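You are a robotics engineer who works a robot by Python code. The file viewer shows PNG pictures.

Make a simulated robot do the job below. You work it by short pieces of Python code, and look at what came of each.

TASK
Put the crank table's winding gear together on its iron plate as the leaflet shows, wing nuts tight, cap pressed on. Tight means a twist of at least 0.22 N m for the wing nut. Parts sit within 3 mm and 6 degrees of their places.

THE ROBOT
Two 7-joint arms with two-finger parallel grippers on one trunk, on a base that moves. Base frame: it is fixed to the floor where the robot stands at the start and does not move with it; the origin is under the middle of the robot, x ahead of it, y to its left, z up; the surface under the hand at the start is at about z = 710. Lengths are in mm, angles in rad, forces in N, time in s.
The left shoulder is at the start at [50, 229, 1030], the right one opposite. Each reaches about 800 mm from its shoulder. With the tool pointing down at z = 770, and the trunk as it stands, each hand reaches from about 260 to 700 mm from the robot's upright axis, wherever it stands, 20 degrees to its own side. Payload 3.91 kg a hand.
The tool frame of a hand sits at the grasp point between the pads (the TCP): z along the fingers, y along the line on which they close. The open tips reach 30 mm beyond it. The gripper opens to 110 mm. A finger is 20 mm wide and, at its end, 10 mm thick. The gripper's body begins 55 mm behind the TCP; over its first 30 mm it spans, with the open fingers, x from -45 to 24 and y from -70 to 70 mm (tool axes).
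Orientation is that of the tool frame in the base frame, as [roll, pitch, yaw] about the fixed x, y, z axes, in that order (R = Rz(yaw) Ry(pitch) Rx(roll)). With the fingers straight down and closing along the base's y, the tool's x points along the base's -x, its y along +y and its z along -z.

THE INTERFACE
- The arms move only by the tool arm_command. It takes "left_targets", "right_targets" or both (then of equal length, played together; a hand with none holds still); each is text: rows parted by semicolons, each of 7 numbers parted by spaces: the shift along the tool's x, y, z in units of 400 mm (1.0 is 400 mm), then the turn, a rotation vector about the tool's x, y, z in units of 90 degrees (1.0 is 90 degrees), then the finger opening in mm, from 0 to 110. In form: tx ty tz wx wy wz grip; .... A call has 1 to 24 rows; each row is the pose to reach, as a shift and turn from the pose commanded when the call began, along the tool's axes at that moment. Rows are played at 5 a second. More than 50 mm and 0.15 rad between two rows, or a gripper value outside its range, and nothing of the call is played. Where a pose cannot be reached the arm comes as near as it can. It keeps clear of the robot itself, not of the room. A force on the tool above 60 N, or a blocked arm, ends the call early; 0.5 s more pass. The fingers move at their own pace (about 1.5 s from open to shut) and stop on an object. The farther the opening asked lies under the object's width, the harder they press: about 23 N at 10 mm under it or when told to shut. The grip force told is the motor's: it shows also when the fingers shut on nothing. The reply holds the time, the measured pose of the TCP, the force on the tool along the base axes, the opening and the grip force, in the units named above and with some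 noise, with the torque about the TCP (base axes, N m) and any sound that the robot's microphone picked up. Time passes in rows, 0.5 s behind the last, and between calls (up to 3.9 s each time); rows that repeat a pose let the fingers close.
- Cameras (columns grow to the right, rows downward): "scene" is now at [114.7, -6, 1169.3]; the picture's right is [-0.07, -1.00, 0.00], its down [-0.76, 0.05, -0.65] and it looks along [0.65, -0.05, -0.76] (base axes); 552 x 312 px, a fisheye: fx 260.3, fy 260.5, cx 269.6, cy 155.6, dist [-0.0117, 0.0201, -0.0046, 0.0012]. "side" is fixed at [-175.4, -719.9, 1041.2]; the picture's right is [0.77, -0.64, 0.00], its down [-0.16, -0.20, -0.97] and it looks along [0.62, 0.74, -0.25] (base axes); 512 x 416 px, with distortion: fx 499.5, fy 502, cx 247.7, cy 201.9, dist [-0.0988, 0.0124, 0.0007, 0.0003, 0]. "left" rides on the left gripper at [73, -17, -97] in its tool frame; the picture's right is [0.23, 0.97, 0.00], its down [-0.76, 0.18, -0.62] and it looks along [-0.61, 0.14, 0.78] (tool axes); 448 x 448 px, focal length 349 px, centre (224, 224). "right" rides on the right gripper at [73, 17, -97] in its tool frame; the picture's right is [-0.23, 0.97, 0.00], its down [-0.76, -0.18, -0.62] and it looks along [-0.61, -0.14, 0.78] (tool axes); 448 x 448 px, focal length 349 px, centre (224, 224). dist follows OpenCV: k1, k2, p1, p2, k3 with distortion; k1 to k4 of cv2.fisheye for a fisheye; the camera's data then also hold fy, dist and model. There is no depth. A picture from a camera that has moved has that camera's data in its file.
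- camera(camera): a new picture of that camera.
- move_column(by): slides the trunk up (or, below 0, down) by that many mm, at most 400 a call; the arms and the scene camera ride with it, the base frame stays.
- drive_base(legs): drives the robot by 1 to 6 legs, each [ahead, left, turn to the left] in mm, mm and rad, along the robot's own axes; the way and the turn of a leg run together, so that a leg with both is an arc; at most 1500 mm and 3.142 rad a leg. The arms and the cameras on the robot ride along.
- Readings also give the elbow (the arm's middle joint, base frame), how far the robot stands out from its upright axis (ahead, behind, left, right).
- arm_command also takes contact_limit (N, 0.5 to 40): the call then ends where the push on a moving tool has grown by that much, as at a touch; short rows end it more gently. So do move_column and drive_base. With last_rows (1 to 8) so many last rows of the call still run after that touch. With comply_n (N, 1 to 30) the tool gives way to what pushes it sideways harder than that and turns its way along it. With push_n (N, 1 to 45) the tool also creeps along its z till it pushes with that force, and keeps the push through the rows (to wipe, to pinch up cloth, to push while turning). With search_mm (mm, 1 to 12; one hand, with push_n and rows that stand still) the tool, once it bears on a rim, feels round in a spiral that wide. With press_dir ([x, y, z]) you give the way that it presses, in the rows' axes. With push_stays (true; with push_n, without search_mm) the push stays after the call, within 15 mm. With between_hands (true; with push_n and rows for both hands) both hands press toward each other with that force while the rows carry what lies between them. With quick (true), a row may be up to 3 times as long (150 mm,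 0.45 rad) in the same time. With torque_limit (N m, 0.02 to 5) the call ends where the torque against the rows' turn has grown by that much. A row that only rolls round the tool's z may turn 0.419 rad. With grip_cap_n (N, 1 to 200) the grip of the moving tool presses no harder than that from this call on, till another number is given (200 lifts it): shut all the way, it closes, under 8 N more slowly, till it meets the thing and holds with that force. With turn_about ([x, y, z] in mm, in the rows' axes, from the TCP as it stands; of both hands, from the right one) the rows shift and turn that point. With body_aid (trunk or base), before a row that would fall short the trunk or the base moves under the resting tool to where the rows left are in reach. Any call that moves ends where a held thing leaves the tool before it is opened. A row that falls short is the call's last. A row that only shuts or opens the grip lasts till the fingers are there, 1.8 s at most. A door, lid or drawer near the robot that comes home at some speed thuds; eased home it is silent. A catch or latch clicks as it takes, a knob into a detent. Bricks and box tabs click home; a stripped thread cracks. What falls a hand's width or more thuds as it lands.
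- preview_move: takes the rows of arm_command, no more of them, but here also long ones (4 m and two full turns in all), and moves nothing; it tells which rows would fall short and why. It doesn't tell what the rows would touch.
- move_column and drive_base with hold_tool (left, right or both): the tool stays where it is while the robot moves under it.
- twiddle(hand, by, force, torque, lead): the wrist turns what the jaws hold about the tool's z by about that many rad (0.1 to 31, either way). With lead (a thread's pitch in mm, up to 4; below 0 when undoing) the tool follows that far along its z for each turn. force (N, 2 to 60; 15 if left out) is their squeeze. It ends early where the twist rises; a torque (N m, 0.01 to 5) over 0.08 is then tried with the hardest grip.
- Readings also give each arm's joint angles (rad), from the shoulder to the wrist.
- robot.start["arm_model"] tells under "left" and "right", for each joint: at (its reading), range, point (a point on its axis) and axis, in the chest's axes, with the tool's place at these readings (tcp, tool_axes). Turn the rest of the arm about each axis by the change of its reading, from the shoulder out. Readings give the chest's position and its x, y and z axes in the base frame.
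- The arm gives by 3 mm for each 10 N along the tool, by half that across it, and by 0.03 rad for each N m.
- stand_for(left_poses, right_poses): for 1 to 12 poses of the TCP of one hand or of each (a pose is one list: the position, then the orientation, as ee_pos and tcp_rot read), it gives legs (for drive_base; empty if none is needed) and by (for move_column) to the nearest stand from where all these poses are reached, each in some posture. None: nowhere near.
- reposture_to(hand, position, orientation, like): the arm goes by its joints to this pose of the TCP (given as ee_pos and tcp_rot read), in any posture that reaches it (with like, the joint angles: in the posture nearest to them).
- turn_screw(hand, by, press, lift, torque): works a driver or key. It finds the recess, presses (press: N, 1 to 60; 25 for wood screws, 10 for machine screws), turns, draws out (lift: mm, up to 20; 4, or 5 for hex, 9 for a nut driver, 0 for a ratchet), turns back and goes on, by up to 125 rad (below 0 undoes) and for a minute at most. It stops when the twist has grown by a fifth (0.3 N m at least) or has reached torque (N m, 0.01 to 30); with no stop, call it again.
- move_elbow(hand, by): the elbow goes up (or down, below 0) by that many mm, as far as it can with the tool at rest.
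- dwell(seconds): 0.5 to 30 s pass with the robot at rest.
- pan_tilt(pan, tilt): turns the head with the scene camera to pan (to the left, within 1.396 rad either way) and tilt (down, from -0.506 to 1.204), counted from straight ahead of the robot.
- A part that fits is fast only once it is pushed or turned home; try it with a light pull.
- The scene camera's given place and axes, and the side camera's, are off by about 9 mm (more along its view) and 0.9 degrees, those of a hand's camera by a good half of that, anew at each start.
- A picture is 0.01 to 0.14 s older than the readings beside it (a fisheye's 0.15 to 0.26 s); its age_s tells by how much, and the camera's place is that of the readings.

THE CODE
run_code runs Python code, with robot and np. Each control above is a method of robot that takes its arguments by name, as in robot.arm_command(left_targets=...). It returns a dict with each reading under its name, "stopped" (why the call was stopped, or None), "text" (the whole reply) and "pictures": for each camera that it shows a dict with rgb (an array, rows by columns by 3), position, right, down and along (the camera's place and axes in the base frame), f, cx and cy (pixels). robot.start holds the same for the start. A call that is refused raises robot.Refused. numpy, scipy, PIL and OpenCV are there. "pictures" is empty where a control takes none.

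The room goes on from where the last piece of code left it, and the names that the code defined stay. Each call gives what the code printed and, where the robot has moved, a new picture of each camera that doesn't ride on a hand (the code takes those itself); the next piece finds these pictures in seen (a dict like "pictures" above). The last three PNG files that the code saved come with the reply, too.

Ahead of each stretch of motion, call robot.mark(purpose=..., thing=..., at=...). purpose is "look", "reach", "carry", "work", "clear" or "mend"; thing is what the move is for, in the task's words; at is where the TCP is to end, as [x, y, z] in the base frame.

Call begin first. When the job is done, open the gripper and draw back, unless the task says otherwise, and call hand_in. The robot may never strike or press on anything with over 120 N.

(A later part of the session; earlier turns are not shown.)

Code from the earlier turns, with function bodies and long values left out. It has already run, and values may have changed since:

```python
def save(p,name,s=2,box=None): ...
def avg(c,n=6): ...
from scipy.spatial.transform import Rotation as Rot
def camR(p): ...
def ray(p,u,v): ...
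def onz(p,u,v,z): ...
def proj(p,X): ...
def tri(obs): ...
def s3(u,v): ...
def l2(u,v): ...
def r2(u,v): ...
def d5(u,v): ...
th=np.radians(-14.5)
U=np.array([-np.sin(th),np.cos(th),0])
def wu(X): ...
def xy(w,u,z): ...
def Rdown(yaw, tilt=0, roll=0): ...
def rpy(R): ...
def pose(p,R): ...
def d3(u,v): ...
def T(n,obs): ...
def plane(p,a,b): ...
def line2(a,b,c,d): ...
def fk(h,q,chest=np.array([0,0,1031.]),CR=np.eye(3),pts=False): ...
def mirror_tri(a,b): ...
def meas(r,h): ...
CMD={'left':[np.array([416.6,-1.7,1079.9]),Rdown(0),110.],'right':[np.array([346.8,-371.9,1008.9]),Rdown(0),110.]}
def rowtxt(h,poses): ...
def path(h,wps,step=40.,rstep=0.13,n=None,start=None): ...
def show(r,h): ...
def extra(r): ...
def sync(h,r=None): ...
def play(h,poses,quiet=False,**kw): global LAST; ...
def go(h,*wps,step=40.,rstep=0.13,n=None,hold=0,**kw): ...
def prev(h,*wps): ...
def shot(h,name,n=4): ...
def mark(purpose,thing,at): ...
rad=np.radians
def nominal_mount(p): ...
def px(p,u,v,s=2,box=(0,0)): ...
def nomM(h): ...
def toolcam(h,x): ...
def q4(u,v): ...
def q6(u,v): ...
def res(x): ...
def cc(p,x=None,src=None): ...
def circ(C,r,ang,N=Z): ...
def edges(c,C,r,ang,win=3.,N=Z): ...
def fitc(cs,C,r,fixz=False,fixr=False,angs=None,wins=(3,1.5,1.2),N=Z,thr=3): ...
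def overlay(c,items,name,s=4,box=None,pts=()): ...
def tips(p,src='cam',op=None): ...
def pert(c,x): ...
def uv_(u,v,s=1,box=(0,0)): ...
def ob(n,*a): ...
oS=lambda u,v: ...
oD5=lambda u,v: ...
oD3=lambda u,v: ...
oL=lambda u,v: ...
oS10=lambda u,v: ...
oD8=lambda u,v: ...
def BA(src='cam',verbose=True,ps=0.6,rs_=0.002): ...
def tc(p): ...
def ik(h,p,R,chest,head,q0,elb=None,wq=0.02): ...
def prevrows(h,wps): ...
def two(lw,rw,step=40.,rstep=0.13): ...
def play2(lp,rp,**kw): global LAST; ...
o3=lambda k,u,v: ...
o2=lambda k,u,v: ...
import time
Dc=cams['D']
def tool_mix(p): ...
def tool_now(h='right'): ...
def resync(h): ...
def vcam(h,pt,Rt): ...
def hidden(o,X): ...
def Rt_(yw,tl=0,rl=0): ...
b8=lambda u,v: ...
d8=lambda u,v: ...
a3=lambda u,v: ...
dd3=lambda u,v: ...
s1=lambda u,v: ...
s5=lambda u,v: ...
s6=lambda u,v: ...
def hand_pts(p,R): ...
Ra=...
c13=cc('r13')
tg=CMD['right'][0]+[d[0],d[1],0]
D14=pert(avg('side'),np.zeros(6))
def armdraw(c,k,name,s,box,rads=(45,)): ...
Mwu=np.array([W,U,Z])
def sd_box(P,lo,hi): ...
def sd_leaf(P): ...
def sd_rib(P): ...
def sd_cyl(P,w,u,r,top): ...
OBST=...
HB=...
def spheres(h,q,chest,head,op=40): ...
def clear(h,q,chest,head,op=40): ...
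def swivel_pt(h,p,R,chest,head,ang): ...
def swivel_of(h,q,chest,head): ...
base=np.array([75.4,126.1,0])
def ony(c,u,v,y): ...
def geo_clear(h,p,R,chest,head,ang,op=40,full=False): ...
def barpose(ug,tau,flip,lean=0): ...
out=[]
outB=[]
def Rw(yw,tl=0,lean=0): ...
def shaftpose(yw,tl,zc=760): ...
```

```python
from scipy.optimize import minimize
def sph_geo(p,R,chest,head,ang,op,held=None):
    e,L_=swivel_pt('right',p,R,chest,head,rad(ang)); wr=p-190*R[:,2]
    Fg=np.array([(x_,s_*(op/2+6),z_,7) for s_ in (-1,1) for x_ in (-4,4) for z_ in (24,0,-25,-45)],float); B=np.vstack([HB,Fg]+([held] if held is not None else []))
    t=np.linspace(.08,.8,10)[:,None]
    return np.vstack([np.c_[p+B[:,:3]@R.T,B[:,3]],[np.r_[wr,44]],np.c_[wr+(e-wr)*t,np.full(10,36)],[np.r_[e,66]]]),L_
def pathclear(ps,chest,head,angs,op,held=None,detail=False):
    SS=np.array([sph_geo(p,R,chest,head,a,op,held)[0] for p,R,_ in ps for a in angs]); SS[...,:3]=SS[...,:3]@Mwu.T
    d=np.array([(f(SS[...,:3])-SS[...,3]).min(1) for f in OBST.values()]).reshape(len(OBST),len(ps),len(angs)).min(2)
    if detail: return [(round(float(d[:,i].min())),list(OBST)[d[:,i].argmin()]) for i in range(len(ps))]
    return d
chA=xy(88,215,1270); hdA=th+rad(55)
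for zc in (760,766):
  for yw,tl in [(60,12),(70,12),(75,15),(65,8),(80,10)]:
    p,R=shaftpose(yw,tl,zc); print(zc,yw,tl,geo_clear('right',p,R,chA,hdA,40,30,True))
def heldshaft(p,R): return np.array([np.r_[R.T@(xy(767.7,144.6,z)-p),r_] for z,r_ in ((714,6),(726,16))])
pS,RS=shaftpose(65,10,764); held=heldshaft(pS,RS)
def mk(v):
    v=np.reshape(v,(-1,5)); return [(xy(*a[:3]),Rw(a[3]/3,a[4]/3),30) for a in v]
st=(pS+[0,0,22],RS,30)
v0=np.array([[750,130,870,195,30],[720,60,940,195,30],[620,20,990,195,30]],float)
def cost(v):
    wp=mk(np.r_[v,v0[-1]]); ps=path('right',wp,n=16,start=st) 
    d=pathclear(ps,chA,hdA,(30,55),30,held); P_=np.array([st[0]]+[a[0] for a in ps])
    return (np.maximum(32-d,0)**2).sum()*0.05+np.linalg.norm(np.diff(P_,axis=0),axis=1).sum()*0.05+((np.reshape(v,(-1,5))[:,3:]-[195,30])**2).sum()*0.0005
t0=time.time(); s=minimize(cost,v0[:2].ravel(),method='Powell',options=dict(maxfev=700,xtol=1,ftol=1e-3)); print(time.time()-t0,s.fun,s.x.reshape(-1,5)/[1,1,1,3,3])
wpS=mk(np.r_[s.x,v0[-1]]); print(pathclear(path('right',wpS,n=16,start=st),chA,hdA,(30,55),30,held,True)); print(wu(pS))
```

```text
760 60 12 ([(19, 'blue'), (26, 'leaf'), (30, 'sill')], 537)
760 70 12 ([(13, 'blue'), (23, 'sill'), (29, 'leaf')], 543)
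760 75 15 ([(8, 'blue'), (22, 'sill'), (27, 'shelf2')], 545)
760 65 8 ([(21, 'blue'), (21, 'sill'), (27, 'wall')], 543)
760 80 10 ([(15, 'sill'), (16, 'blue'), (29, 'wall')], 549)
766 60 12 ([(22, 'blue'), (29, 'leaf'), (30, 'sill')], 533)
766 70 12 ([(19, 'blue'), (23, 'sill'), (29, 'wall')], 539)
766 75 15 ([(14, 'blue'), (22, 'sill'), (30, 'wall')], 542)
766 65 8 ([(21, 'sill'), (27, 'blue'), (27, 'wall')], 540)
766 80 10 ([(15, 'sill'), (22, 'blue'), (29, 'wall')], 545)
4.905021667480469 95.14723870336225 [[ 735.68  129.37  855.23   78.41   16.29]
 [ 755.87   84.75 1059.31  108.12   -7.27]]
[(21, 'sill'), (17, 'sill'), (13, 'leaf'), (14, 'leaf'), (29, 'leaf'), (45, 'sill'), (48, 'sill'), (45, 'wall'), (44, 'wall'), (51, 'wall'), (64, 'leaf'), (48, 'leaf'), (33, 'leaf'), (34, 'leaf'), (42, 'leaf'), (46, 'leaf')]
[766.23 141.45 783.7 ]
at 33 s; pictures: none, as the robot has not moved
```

```python
pS,RS=shaftpose(60,12,766); held=heldshaft(pS,RS); st=(pS+[0,0,16],RS,24)
endv=np.array([600,10,1000,210,36.])
def costf(v,st,endv,held,op,tgt=30,angs=(35,55)):
    wp=mk(np.r_[v,endv]); ps=path('right',wp,step=60,rstep=.14,n=22,start=st) 
    d=pathclear(ps,chA,hdA,angs,op,held); P_=np.array([st[0]]+[a[0] for a in ps]); Rr_=Rot.from_matrix(np.array([st[1]]+[a[1] for a in ps]))
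    return (np.maximum(tgt-d,0)**3).sum()*0.01+np.linalg.norm(np.diff(P_,axis=0),axis=1).sum()*0.1+(Rr_[:-1].inv()*Rr_[1:]).magnitude().sum()*12
def es(f,x0,sig,it=40,n=24,seed=0):
    rg=np.random.default_rng(seed); m=x0.copy(); sg=sig.copy(); best=(f(m),m.copy())
    for i in range(it):
        X=m+rg.normal(size=(n,len(m)))*sg; c=np.array([f(x_) for x_ in X]); o=np.argsort(c)[:6]
        if c[o[0]]<best[0]: best=(c[o[0]],X[o[0]].copy())
        sg=0.8*sg+0.2*np.sqrt(((X[o]-m)**2).mean(0)); m=X[o].mean(0)
    return best
t0=time.time(); sols=[]
for x0 in ([[755,135,850,195,36],[745,100,910,225,30],[700,50,970,225,30]],[[750,145,850,240,15],[742,140,910,270,0],[720,90,1010,260,10]]):
    b=es(lambda v:costf(v,st,endv,held,24),np.ravel(x0).astype(float),np.tile([8,15,12,25,12.],3),it=60); sols.append(b)
    print(time.time()-t0,b[0],b[1].reshape(-1,5)/[1,1,1,3,3]); print(pathclear(path('right',mk(np.r_[b[1],endv]),n=22,start=st),chA,hdA,(35,55),24,held,True))
```

```text
17.38014578819275 91.90192362124915 [[738.63 153.07 816.31  90.41  -2.42]
 [739.33 126.91 953.37  90.44   1.14]
 [693.32  52.42 963.39 110.73  17.87]]
[(32, 'sill'), (32, 'sill'), (33, 'sill'), (34, 'sill'), (35, 'sill'), (35, 'leaf'), (25, 'sill'), (11, 'leaf'), (15, 'leaf'), (36, 'sill'), (41, 'sill'), (39, 'leaf'), (27, 'leaf'), (25, 'leaf'), (27, 'leaf'), (29, 'leaf'), (33, 'leaf'), (35, 'leaf'), (41, 'leaf'), (48, 'leaf'), (57, 'leaf'), (61, 'leaf')]
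34.88628935813904 97.6990783920097 [[ 739.87  152.08  808.84   91.28    1.  ]
 [ 739.47  146.68  962.1    89.93    1.53]
 [ 732.55   36.95 1005.54  104.41   24.67]]
[(32, 'sill'), (33, 'sill'), (34, 'sill'), (33, 'leaf'), (33, 'leaf'), (35, 'leaf'), (30, 'sill'), (17, 'leaf'), (14, 'leaf'), (31, 'sill'), (48, 'sill'), (50, 'leaf'), (49, 'leaf'), (51, 'leaf'), (53, 'wall'), (49, 'leaf'), (43, 'leaf'), (40, 'leaf'), (39, 'leaf'), (45, 'leaf'), (55, 'leaf'), (61, 'leaf')]
at 33 s; pictures: none, as the robot has not moved
```

```python
print('front edge',wu(onz(c13,*uv_(1057,0,3),710)),wu(onz(c13,*uv_(1243,760,3),710)))
CMD['right']=[np.array([tg[0],tg[1],770.4]),Ra,8]
p0=CMD['right'][0].copy()
wps=[(p0+[0,0,50],Ra,36),(xy(420,200,880),Rt_(76,3),36),(xy(505,40,895),Rt_(80,6),36),(xy(598,0,885),Rt_(82,8),36)]
ps=[(p0,Ra,36)]+path('right',wps,start=[p0,Ra,36]); print(len(ps))
t=robot.preview_move(right_targets=rowtxt('right',ps))['text']; print(t)
if 'every row' in t:
    mark('clear','large gear',p0+[0,0,50]); play('right',ps[:1],quiet=True) if False else None
    mark('reach','pinion shaft',pS)
    play('right',ps)
    r=robot.move_column(by=142); LAST=r; show(r,'right'); print(r['text'])
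    resync('right'); resync('left')
    p=shot('right','r15',6); save(p,'a.png',3); save(avg('side'),'b.png',3)
```

```text
front edge [295.32 289.46 710.  ] [297.3  500.93 710.  ]
14
every row is in reach
t 36.9 stopped None | pos [ 576.6 -149.8  884.7] wu [595.74  -0.66 884.7 ] err [-2.35 -0.07 -0.3 ] rot err [ 6.9 -0.1  1.9] | F [-0.2, 0.0, -0.3] M [0.0, -0.02, 0.01] open 36.1 grip 0.1 | q [1.155, 0.911, -1.162, 1.609, 1.401, -1.527, -0.541] elbow wu [ 387.25 -249.28 1054.7 ] chest [75.5, 125.5, 1129.1]
   >> right joints allow a turn about the tool's z of: [3.491, -2.443]
t 39.2 stopped None | pos [ 578.8 -150.1 1025.9] wu [ 597.95   -0.4  1025.9 ] err [ -0.15  -0.37 140.9 ] rot err [4.1 1.1 2.9] | F [-0.4, 1.0, -0.4] M [0.01, -0.01, -0.03] open 36.1 grip 0.2 | q [1.164, 0.913, -1.166, 1.611, 1.403, -1.531, -0.538] elbow wu [ 390.35 -246.1  1195.2 ] chest [75.2, 125.2, 1267.9]
clock: 39.2
left_ee_pos: [384.9, 489.1, 1141.2]
left_tcp_rot: [-3.142, 0.141, 2.701]
left_force: [0.1, -0.4, -0.4]
left_moment: [0.02, 0.0, -0.03]
left_opening: 70.1
left_grasp_force: 0.0
left_joint angles: [1.831, 1.663, -1.573, 2.306, -1.445, 1.639, -2.927]
left_elbow: [115.5, 663.2, 1266.0]
right_ee_pos: [578.8, -150.1, 1025.9]
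right_tcp_rot: [3.139, 0.143, -1.961]
right_force: [-0.4, 1.0, -0.4]
right_moment: [0.01, -0.01, -0.03]
right_opening: 36.1
right_grasp_force: 0.2
right_joint angles: [1.164, 0.913, -1.166, 1.611, 1.403, -1.531, -0.538]
right_elbow: [316.3, -336.0, 1195.2]
trunk travel left (down, up): [-490.0, 13.0]
robot x, y, heading: [76.0, 126.0, 0.004]
stands out: [561.0, 295.0, 601.0, 533.0]
chest position: [75.2, 125.2, 1267.9]
chest axes: [[1.0, 0.0, -0.0002], [0.0, 1.0, 0.0], [0.0002, 0.0, 1.0]]
head pan, tilt: [-0.072, 0.866]
at 39 s; pictures: scene, side, a.png, b.png
```

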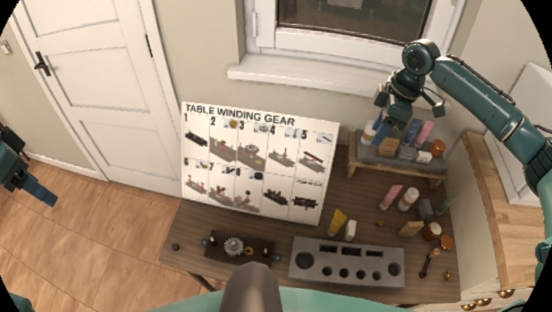

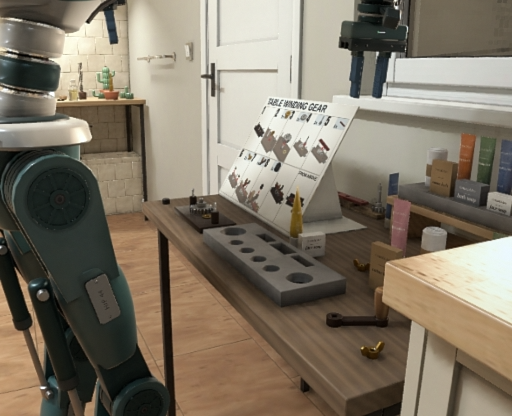

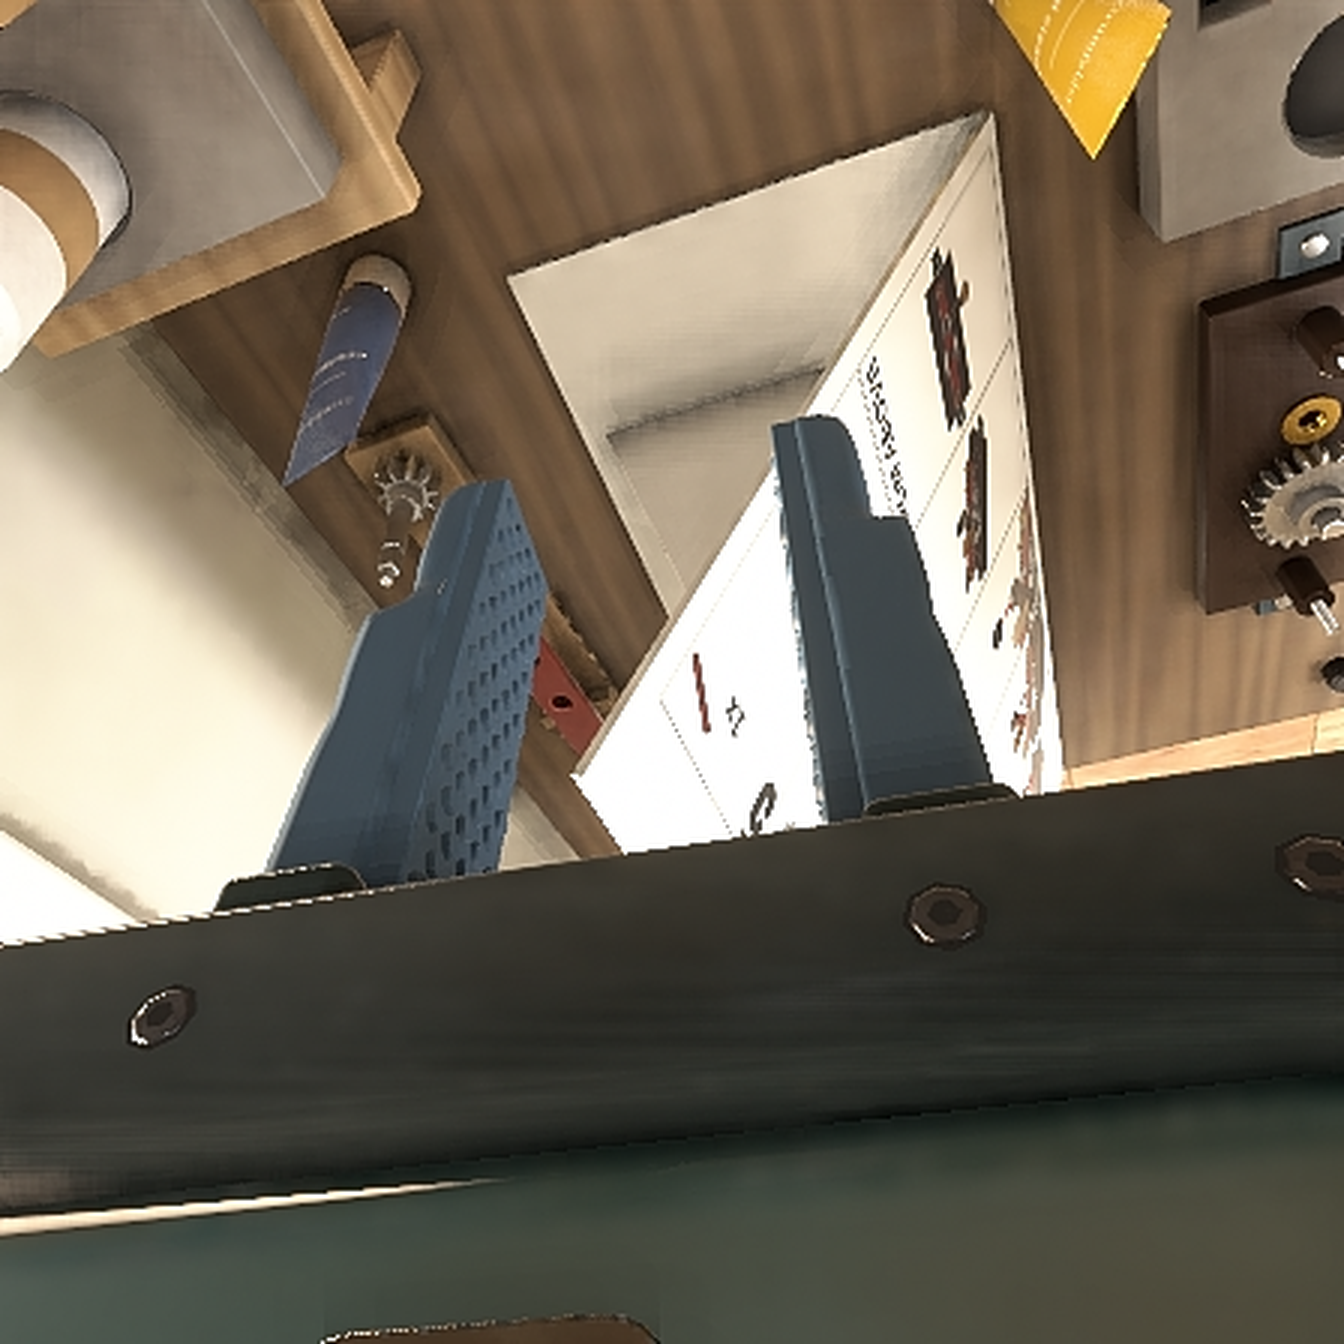

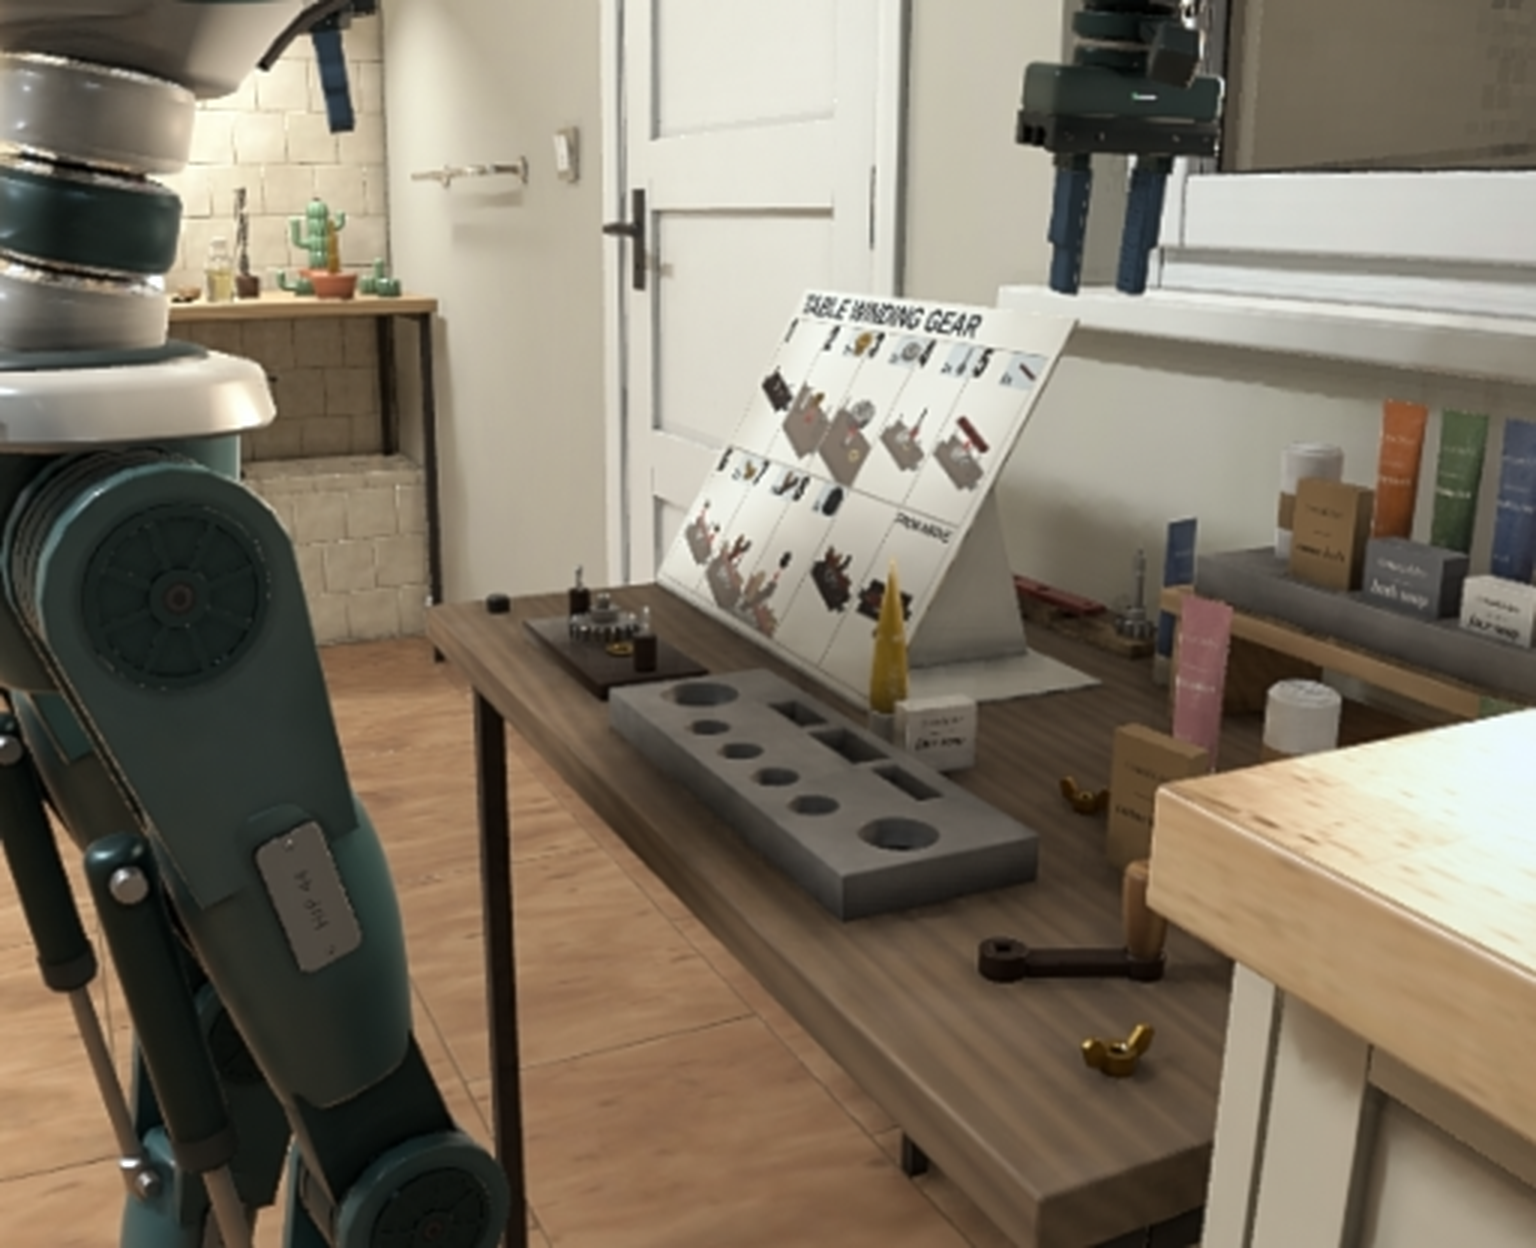

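```python
base=np.array([75.3,125.7,0])
for y in (-110,-130,-150,-170,-190):
    print(y,'hip before',ony(Dc,25.3,286.3,y),'now',ony(Dc,59,198.7,y),'knee',ony(Dc,144.7,408,y))
for y in (-100,-130,-160):
    pts_=[ony(Dc,*uv_(a,b,3),y) for a,b in [(295,540),(355,800),(398,900),(410,1030),(503,1190),(275,410)]]
    print(y,[ (a.round(),round(a[0]*np.cos(rad(55))-y*np.sin(rad(55)))) for a in pts_])
c15=cc('r15'); g3=lambda u,v:(c15,*uv_(u,v,3))
T('leaf TR',[g3(578,776),dd3(1077,320),s5(998,374)])
T('shaft top',[g3(388,580),b8(517,700),d8(722,103)])
T('blue',[g3(284,487),a3(482,562)])
for z in (946,977): print('sill edge',wu(onz(*g3(0,828),z)),wu(onz(*g3(140,922),z)))
print(robot.stand_for(right_poses=[pose(*barpose(278,0,1,3)),pose(xy(742,278,1040),Rw(-90)),pose(xy(384,289,783),Rw(90))])['text'])
```

```text
-110 hip before [ -77.55 -110.    728.72] now [ -13.34 -110.    853.95] knee [ 107.52 -110.    428.07]
-130 hip before [ -82.49 -130.    737.14] now [ -20.03 -130.    858.97] knee [  97.54 -130.    444.66]
-150 hip before [ -87.43 -150.    745.55] now [ -26.71 -150.    863.98] knee [  87.57 -150.    461.26]
-170 hip before [ -92.37 -170.    753.97] now [ -33.4  -170.    868.99] knee [  77.6  -170.    477.85]
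-190 hip before [ -97.3  -190.    762.39] now [ -40.08 -190.    874.  ] knee [  67.62 -190.    494.45]
-100 [(array([  55., -100.,  872.]), 114), (array([  80., -100.,  719.]), 128), (array([ 103., -100.,  650.]), 141), (array([ 105., -100.,  564.]), 142), (array([ 163., -100.,  423.]), 176), (array([  49., -100.,  942.]), 110)]
-130 [(array([  43., -130.,  879.]), 131), (array([  66., -130.,  732.]), 145), (array([  88., -130.,  666.]), 157), (array([  90., -130.,  583.]), 158), (array([ 146., -130.,  448.]), 190), (array([  37., -130.,  946.]), 127)]
-160 [(array([  30., -160.,  886.]), 148), (array([  53., -160.,  745.]), 161), (array([  74., -160.,  682.]), 173), (array([  76., -160.,  602.]), 174), (array([ 129., -160.,  473.]), 205), (array([  24., -160.,  949.]), 145)]
leaf TR [650.63 -78.13 972.81] wu [649.47  87.26 972.81] [2.2, 0.2, 2.1]
shaft top [780.86 -51.01 792.14] wu [768.76 146.12 792.14] [0.6, 0.5, 0.4]
blue [ 748.88 -120.08  829.63] wu [755.09  71.25 829.63] [0.0, 0.0]
sill edge [820.38  76.76 946.  ] [820.45 132.22 946.  ]
sill edge [774.12  47.37 977.  ] [774.18  92.77 977.  ]
legs: [[600.0, 525.0, 0.0]]
by: 0.0
at 39 s; pictures: scene, side
```

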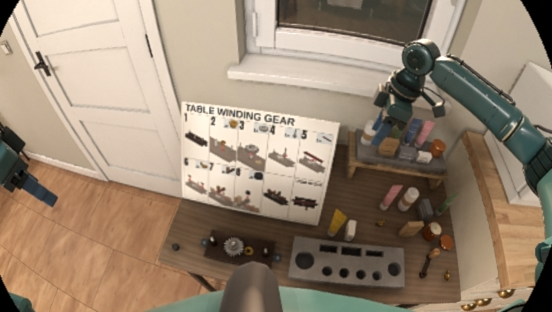

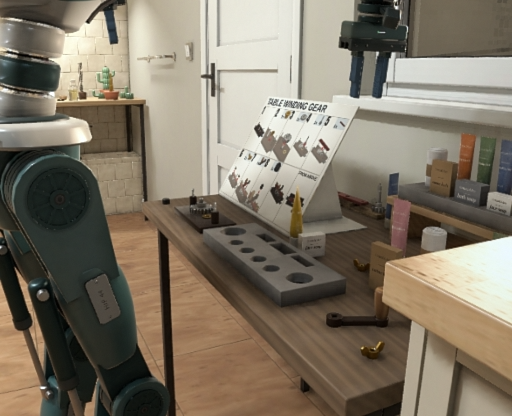

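```python
mark('reach','pinion shaft',pS)
r=robot.drive_base(legs=[[0,0,0.705],[87,5,0]],hold_tool='right'); LAST=r; print(r['text'])
resync('right'); resync('left')
def head_of(r): a=np.array(r['chest axes']); return float(np.arctan2(a[0][1],a[0][0]))
def state(r=None,op=None):
    r=r or LAST; hd=head_of(r); q=r['right_joint angles']; ch=r['chest position']
    print('   axis',wu(ch),'phi',round(np.degrees(hd-th),1),'swivel',round(swivel_of('right',q,ch,hd)),'clear',clear('right',q,ch,hd,op or r['right_opening']))
state()
```

```text
clock: 46.8
left_ee_pos: [75.2, 604.2, 1142.7]
left_tcp_rot: [-3.141, 0.144, -2.879]
left_force: [0.5, -0.3, -0.9]
left_moment: [0.04, -0.04, 0.0]
left_opening: 70.1
left_grasp_force: 0.1
left_joint angles: [1.826, 1.665, -1.576, 2.307, -1.45, 1.632, -2.929]
left_elbow: [-244.5, 563.2, 1267.1]
right_ee_pos: [577.9, -148.8, 1027.3]
right_tcp_rot: [3.139, 0.141, -1.959]
right_force: [-0.2, 0.2, 0.5]
right_moment: [-0.02, -0.03, 0.01]
right_opening: 36.1
right_grasp_force: 0.1
right_joint angles: [0.932, 2.164, -1.454, 2.058, 1.798, -0.925, -0.651]
right_elbow: [341.1, -303.9, 1365.8]
trunk travel left (down, up): [-490.0, 13.0]
robot x, y, heading: [76.2, 125.7, 0.706]
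stands out: [349.0, 295.0, 601.0, 603.0]
chest position: [75.0, 125.2, 1268.7]
chest axes: [[0.7623, 0.6473, 0.0], [-0.6473, 0.7623, 0.0], [0.0, 0.0, 1.0]]
head pan, tilt: [-0.072, 0.866]
stops so far: 1
stopped in leg 2: the robot was blocked (the scanner: something stands in the base's way); the commanded pose is now the measured one
   axis [  41.26  139.99 1268.7 ] phi 54.8 swivel 30 clear [(87, 'leaf', 24), (111, 'tubes', 28), (146, 'roll', 28)]
at 47 s; pictures: scene, side
```

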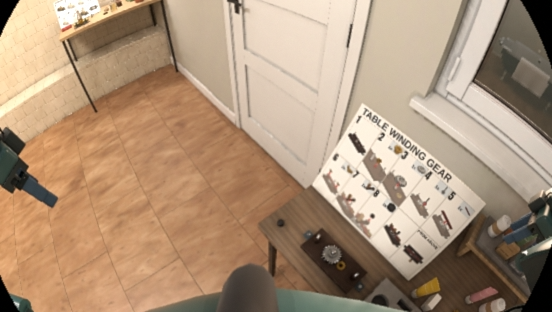

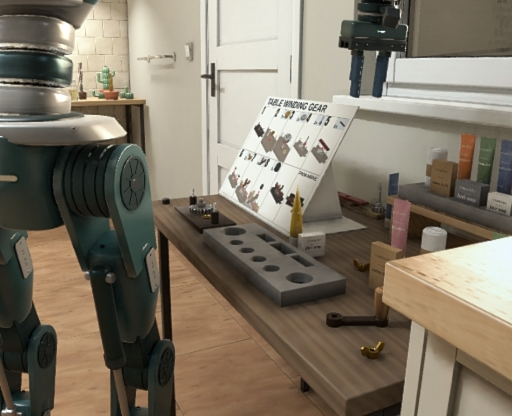

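```python
def sf(ps,h='right'):
    r=robot.stand_for(**{h+'_poses':[pose(*a) for a in ps]})
    if r.get('legs') is None: return None
    x_,y_,hd=LAST['robot x, y, heading']; p=np.array([x_,y_,0.])
    for a,l,t in r['legs']: p=p+Rot.from_euler('z',hd).apply([a,l,0]); hd+=t
    return r['legs'],r['by'],wu(p)[:2].round(),round(np.degrees(hd-th))
print('shaft',sf([(pS,RS)]))
print('bar',sf([barpose(278,0,1,3)]))
for z in (800,900,1000,1100):
    for w,u in ((780,200),(800,100),(780,300),(830,0)):
        print((w,u,z),sf([(xy(w,u,z),Rw(30)),(xy(500,0,1150),Rw(30))]))
save(avg('scene'),'a.png',3)
```

```text
shaft ([], -300.0, array([ 42., 141.]), 55)
bar ([[150.0, 75.0, 0.0]], -300.0, array([ 67., 307.]), 55)
(780, 200, 800) ([[75.0, 0.0, 0.0], [0.0, 0.0, 0.262]], -300.0, array([ 85., 202.]), 70)
(800, 100, 800) ([[75.0, 0.0, 0.0], [0.0, 0.0, 0.262]], -300.0, array([ 85., 202.]), 70)
(780, 300, 800) ([[75.0, 0.0, 0.0], [0.0, 0.0, 0.262]], -300.0, array([ 85., 202.]), 70)
(830, 0, 800) ([[0.0, -75.0, 0.0], [0.0, 0.0, 0.524]], -300.0, array([104.,  98.]), 85)
(780, 200, 900) ([[75.0, 0.0, 0.0], [0.0, 0.0, 0.262]], -300.0, array([ 85., 202.]), 70)
(800, 100, 900) ([[75.0, 0.0, 0.0], [0.0, 0.0, 0.262]], -300.0, array([ 85., 202.]), 70)
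(780, 300, 900) ([[75.0, 0.0, 0.0], [0.0, 0.0, 0.262]], -300.0, array([ 85., 202.]), 70)
(830, 0, 900) ([[0.0, -75.0, 0.0], [0.0, 0.0, 0.524]], -300.0, array([104.,  98.]), 85)
(780, 200, 1000) ([[0.0, 0.0, 0.524]], 0.0, array([ 42., 141.]), 85)
(800, 100, 1000) ([], 0.0, array([ 42., 141.]), 55)
(780, 300, 1000) ([[150.0, 75.0, 0.0], [0.0, 0.0, 0.524]], 0.0, array([ 67., 307.]), 85)
(830, 0, 1000) ([], 0.0, array([ 42., 141.]), 55)
(780, 200, 1100) ([[0.0, 0.0, 0.524]], 0.0, array([ 42., 141.]), 85)
(800, 100, 1100) ([], 0.0, array([ 42., 141.]), 55)
(780, 300, 1100) ([[150.0, 75.0, 0.0], [0.0, 0.0, 0.524]], 0.0, array([ 67., 307.]), 85)
(830, 0, 1100) ([], 0.0, array([ 42., 141.]), 55)
at 47 s; pictures: scene, side, a.png
```

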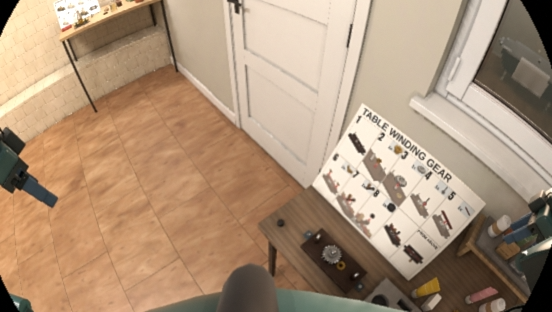

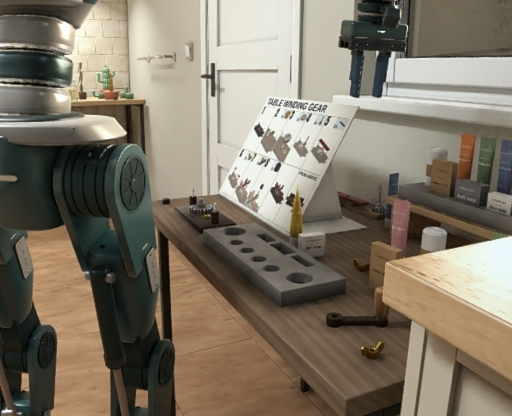

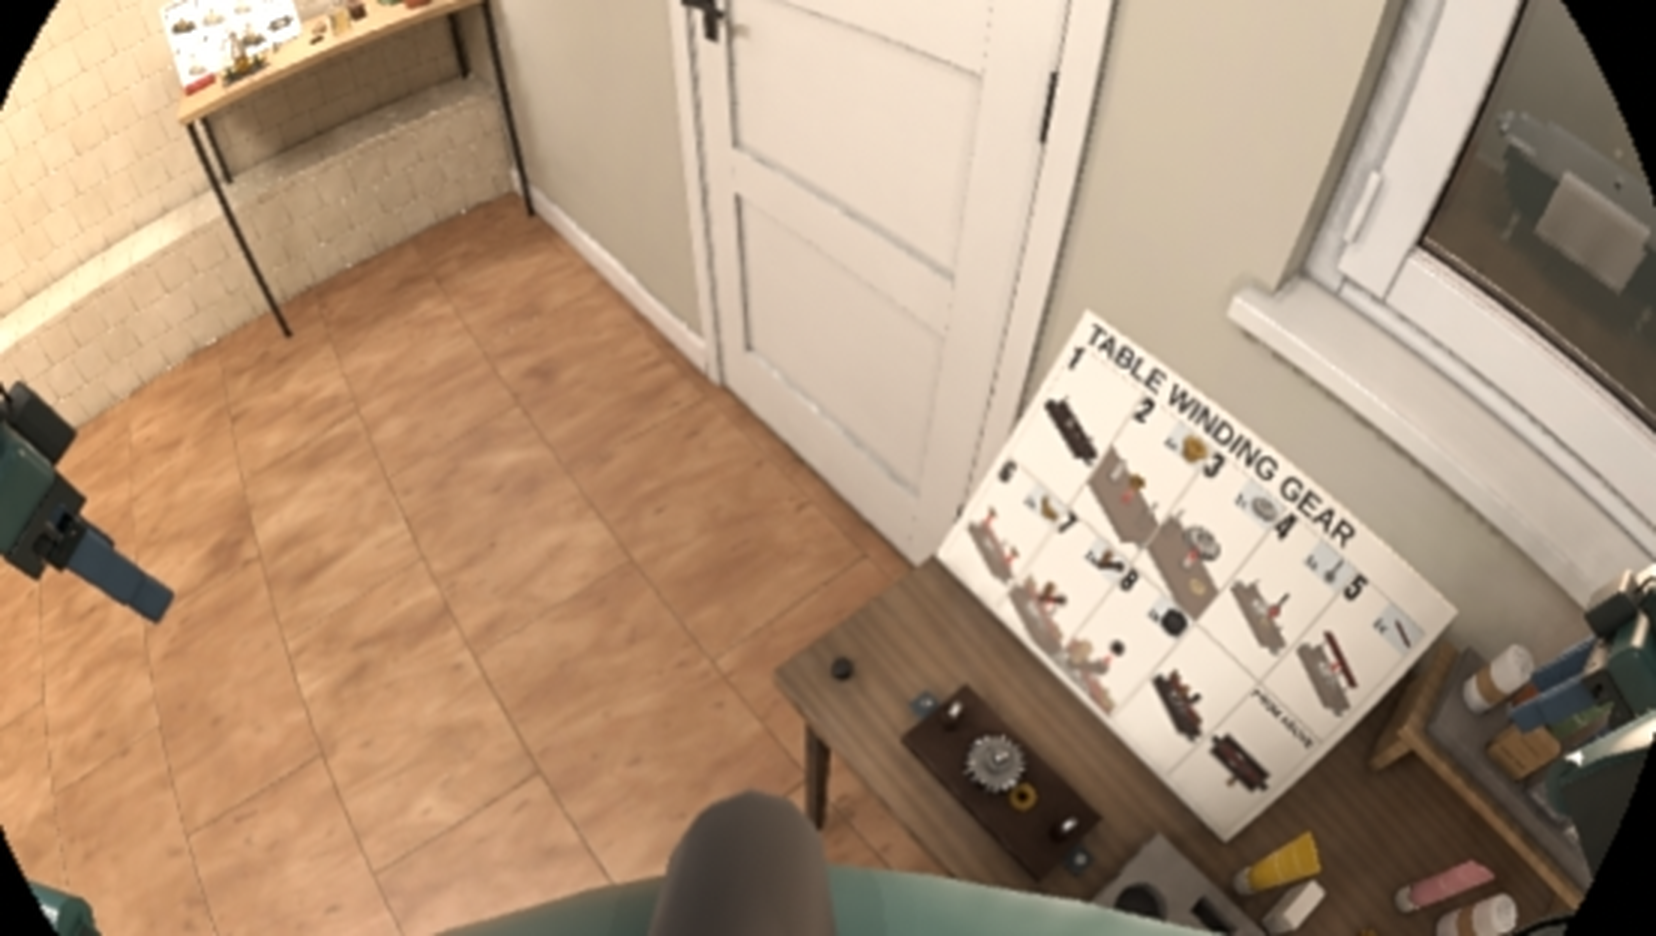

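```python
mark('reach','pinion shaft',pS)
r=robot.drive_base(legs=[[0,0,0.265],[14.4,-39.5,0]],hold_tool='right'); LAST=r; show(r,'right'); extra(r); print(r['robot x, y, heading'],r['stands out'])
resync('right'); resync('left'); state()
```

```text
t 51.9 stopped stopped in leg 2: the robot was blocked (the scanner: something stands in the base's way); the commanded pose is now the measured one | pos [ 577.8 -149.3 1027.1] wu [ 596.78    0.13 1027.1 ] err [ 0.05  0.   -0.21] rot err [ 2.  -2.2  0.8] | F [-0.2, 0.1, -0.6] M [0.02, -0.03, 0.03] open 36.1 grip 0.0 | q [1.016, 2.545, -1.772, 2.073, 1.916, -0.819, -0.892] elbow wu [ 390.05 -151.88 1395.8 ] chest [82.6, 122.3, 1270.4]
   >> stops so far: 2
   >> stopped in leg 2: the robot was blocked (the scanner: something stands in the base's way); the commanded pose is now the measured one
[83.1, 121.4, 0.968] [349.0, 295.0, 601.0, 626.0]
   axis [  49.35  139.09 1270.4 ] phi 70.1 swivel 38 clear [(89, 'leaf', 24), (111, 'tubes', 28), (147, 'roll', 28)]
at 52 s; pictures: scene, side
```

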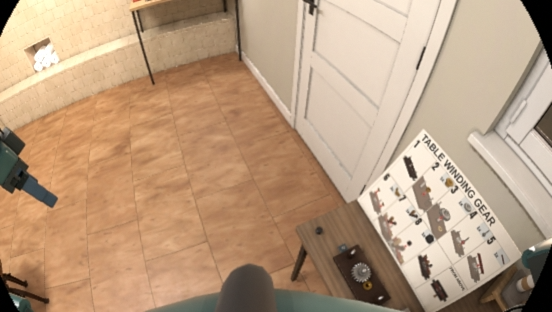

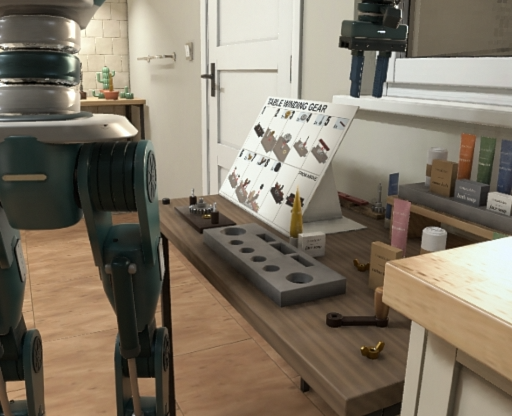

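```python
la=np.array([496,712.]);lb=np.array([650,974.]);ll=np.linalg.norm(lb-la);le=(lb-la)/ll;ln=np.array([le[1],-le[0]])
def sd_leaf(P):
    q=np.stack([P[...,0]-0.027*(P[...,1]-87),P[...,2]],-1)-la; return sd_box(np.stack([q@le,P[...,1],q@ln],-1),[0,84,-2],[ll,510,6])
OBST['leaf']=sd_leaf
hdA=head_of(LAST); c0=np.array(LAST['chest position'])
pS,RS=shaftpose(60,12,766)
for cz in (1270,1240,1210,1170):
    ch=np.r_[c0[:2],cz]; print(cz)
    for ug,tau in ((278,0),(268,0),(272,10),(272,20)):
        p,R=barpose(ug,tau,1,3); print('  bar',ug,tau,[geo_clear('right',p,R,ch,hdA,a)[0] for a in (10,30,45,60,80)],geo_clear('right',p,R,ch,hdA,0)[1])
    print('  shaft',[geo_clear('right',pS,RS,ch,hdA,a,30)[0] for a in (-20,10,30,45,60)],geo_clear('right',pS,RS,ch,hdA,0)[1])
    for nm,p,R,sw in [('bar',*barpose(278,0,1,3),45),('shaft',pS,RS,38),('bush',xy(384,264,785),Rw(75,12),20),('bushhi',xy(384,264,850),Rw(75,12),20),('barpl',xy(384,289,783),Rw(90),20),('barplhi',xy(384,289,850),Rw(90),20)]:
        e,L_=swivel_pt('right',p,R,ch,hdA,rad(sw)); q,err,pp=ik('right',p,R,ch,hdA,np.array([1,1,-1,1.5,1,-1.2,0.5]),e,0.002); print('   ',nm,q,round(err,1),round(L_),wu(pp[3]))
wps=[(xy(690,70,1035),Rw(86,4),30),(xy(738,140,1010),Rw(90),30),(xy(738,145,860),Rw(90),30),(pS+[0,0,20],RS,30),(pS,RS,30)]
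prev('right',*wps)
```

```text
1270
  bar 278 0 [(6, 'leaf'), (12, 'leaf'), (15, 'leaf'), (17, 'leaf'), (17, 'leaf')] 597
  bar 268 0 [(6, 'leaf'), (14, 'leaf'), (17, 'leaf'), (18, 'leaf'), (19, 'leaf')] 595
  bar 272 10 [(5, 'leaf'), (14, 'leaf'), (18, 'leaf'), (20, 'leaf'), (21, 'leaf')] 588
  bar 272 20 [(-1, 'leaf'), (8, 'leaf'), (13, 'leaf'), (17, 'leaf'), (18, 'leaf')] 588
  shaft [(3, 'leaf'), (21, 'leaf'), (22, 'blue'), (22, 'blue'), (22, 'blue')] 552
    bar [ 0.88  0.97 -1.85  0.56  2.14 -0.77  2.22] 0.0 597 [ 560.69  159.97 1143.83]
    shaft [-0.23  1.34 -0.59  1.02  2.   -0.57 -0.58] 0.0 552 [ 561.88    3.79 1185.71]
    bush [ 0.59  1.17 -1.74  2.12  0.28 -0.93  1.39] 0.0 334 [ 567.7    83.84 1151.34]
    bushhi [ 0.81  1.29 -1.86  2.33  0.38 -1.02  1.37] 0.0 278 [ 581.06   75.98 1193.71]
    barpl [ 0.95  1.04 -2.    2.    0.73 -0.94  0.98] 0.0 363 [ 570.3   148.96 1162.82]
    barplhi [ 1.21  1.13 -2.12  2.21  0.83 -1.02  0.99] 0.0 310 [ 584.27  140.67 1208.04]
1240
  bar 278 0 [(6, 'leaf'), (15, 'leaf'), (19, 'leaf'), (22, 'leaf'), (22, 'leaf')] 582
  bar 268 0 [(6, 'leaf'), (16, 'leaf'), (20, 'leaf'), (22, 'sill'), (22, 'sill')] 579
  bar 272 10 [(5, 'leaf'), (15, 'leaf'), (21, 'leaf'), (21, 'sill'), (21, 'sill')] 572
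  bar 272 20 [(-2, 'leaf'), (9, 'leaf'), (16, 'leaf'), (20, 'leaf'), (22, 'leaf')] 571
  shaft [(0, 'leaf'), (20, 'leaf'), (22, 'blue'), (22, 'blue'), (22, 'blue')] 536
    bar [ 1.01  1.08 -1.96  0.75  2.07 -0.76  2.33] 0.0 582 [ 576.16  143.53 1147.86]
    shaft [-0.54  1.4  -0.26  1.13  1.96 -0.59 -0.51] 0.0 536 [ 563.59   -8.27 1180.98]
    bush [ 0.67  1.22 -1.78  2.22  0.32 -0.97  1.38] 0.0 308 [ 574.61   80.21 1140.56]
    bushhi [ 0.99  1.34 -1.98  2.42  0.44 -1.05  1.36] 0.0 253 [ 585.14   72.15 1184.33]
    barpl [ 1.06  1.08 -2.04  2.1   0.77 -0.98  0.99] 0.0 338 [ 577.42  145.46 1152.81]
    barplhi [ 1.35  1.17 -2.19  2.29  0.89 -1.05  0.99] 0.0 289 [ 588.26  136.22 1199.01]
1210
  bar 278 0 [(5, 'leaf'), (16, 'leaf'), (21, 'leaf'), (22, 'sill'), (22, 'sill')] 567
  bar 268 0 [(5, 'leaf'), (16, 'leaf'), (22, 'leaf'), (22, 'sill'), (22, 'sill')] 564
  bar 272 10 [(3, 'leaf'), (16, 'leaf'), (21, 'sill'), (21, 'sill'), (21, 'sill')] 557
  bar 272 20 [(-5, 'leaf'), (10, 'leaf'), (17, 'leaf'), (22, 'leaf'), (22, 'sill')] 555
  shaft [(-2, 'leaf'), (19, 'leaf'), (22, 'blue'), (22, 'blue'), (22, 'blue')] 522
    bar [ 1.18  1.16 -2.09  0.89  2.04 -0.77  2.4 ] 0.0 567 [ 584.92  131.56 1147.08]
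    shaft [ 1.62  1.61 -2.56  1.23  2.16 -0.53 -0.54] 0.0 522 [ 572.72    0.8  1193.17]
    bush [ 0.79  1.28 -1.85  2.31  0.37 -1.01  1.37] 0.0 282 [ 580.24   76.59 1130.35]
    bushhi [ 1.24  1.38 -2.16  2.5   0.52 -1.08  1.35] 0.1 230 [ 587.7    67.54 1175.51]
    barpl [ 1.18  1.12 -2.1   2.19  0.82 -1.01  0.99] 0.0 315 [ 583.14  141.63 1143.22]
    barplhi [ 1.52  1.19 -2.28  2.36  0.97 -1.08  0.98] 0.0 269 [ 590.8   131.03 1190.41]
1170
  bar 278 0 [(1, 'leaf'), (15, 'leaf'), (22, 'leaf'), (22, 'sill'), (22, 'sill')] 550
  bar 268 0 [(1, 'leaf'), (16, 'leaf'), (22, 'sill'), (22, 'sill'), (22, 'sill')] 547
  bar 272 10 [(-1, 'leaf'), (15, 'leaf'), (21, 'sill'), (21, 'sill'), (21, 'sill')] 539
  bar 272 20 [(-9, 'leaf'), (9, 'leaf'), (17, 'leaf'), (22, 'leaf'), (22, 'sill')] 537
  shaft [(-3, 'leaf'), (17, 'leaf'), (22, 'blue'), (22, 'blue'), (22, 'blue')] 505
    bar [ 1.45  1.23 -2.33  1.04  2.02 -0.8   2.46] 0.0 550 [ 590.85  118.9  1142.29]
    shaft [ 1.37  1.73 -2.13  1.33  1.95 -0.65 -0.41] 0.0 505 [ 560.68  -28.46 1165.82]
    bush [ 1.02  1.35 -2.    2.43  0.45 -1.06  1.36] 0.0 249 [ 585.69   71.48 1117.85]
    bushhi [-0.03  1.39 -0.64  2.5   0.8  -1.24  1.01] 24.5 201 [ 571.     18.08 1101.6 ]
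    barpl [ 1.37  1.17 -2.2   2.3   0.9  -1.06  0.99] 0.0 286 [ 588.58  135.74 1131.13]
    barplhi [ 1.77  1.22 -2.41  2.45  1.09 -1.12  0.96] 0.0 245 [ 591.79  122.53 1179.48]
preview: every row is in reach
at 52 s; pictures: scene, side
```

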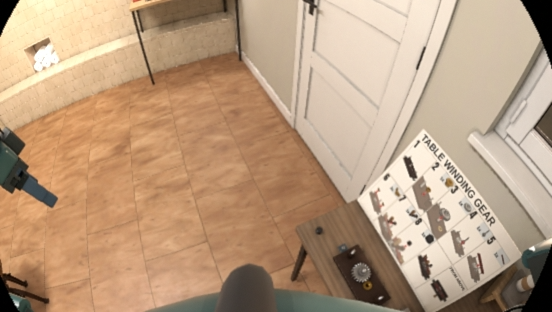

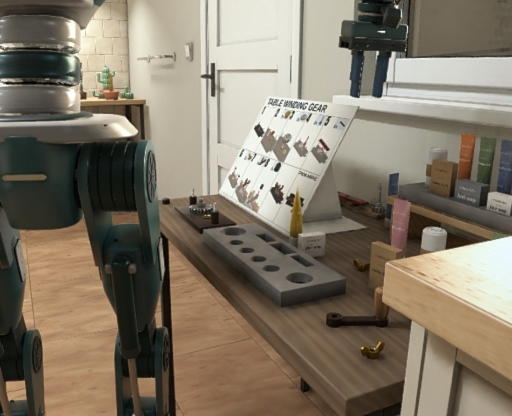

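```python
mark('reach','pinion shaft',pS)
go('right',(xy(690,75,1030),Rw(87,3),32),(xy(737,143,985),Rw(90),30),step=32)
state(); p=shot('right','r16',6); save(p,'a.png',3)
```

```text
t 54.1 stopped None | pos [749.2 -48.  984.3] wu [737.35 141.11 984.3 ] err [-0.13 -1.92 -0.7 ] rot err [1.6 2.3 1.9] | F [-0.7, -0.9, 0.9] M [0.05, 0.05, 0.0] open 29.9 grip 0.1 | q [0.85, 1.864, -1.408, 1.538, 1.813, -1.052, -0.724] elbow wu [ 550.68  -46.09 1320.4 ] chest [82.6, 122.2, 1270.4]
   >> right joints allow a turn about the tool's z of: [3.665, -2.269]
   >> stops so far: 2
   axis [  49.37  138.99 1270.4 ] phi 70.1 swivel 30 clear [(53, 'leaf', 32), (55, 'sill', 28), (63, 'wall', 11)]
at 54 s; pictures: scene, side, a.png
```

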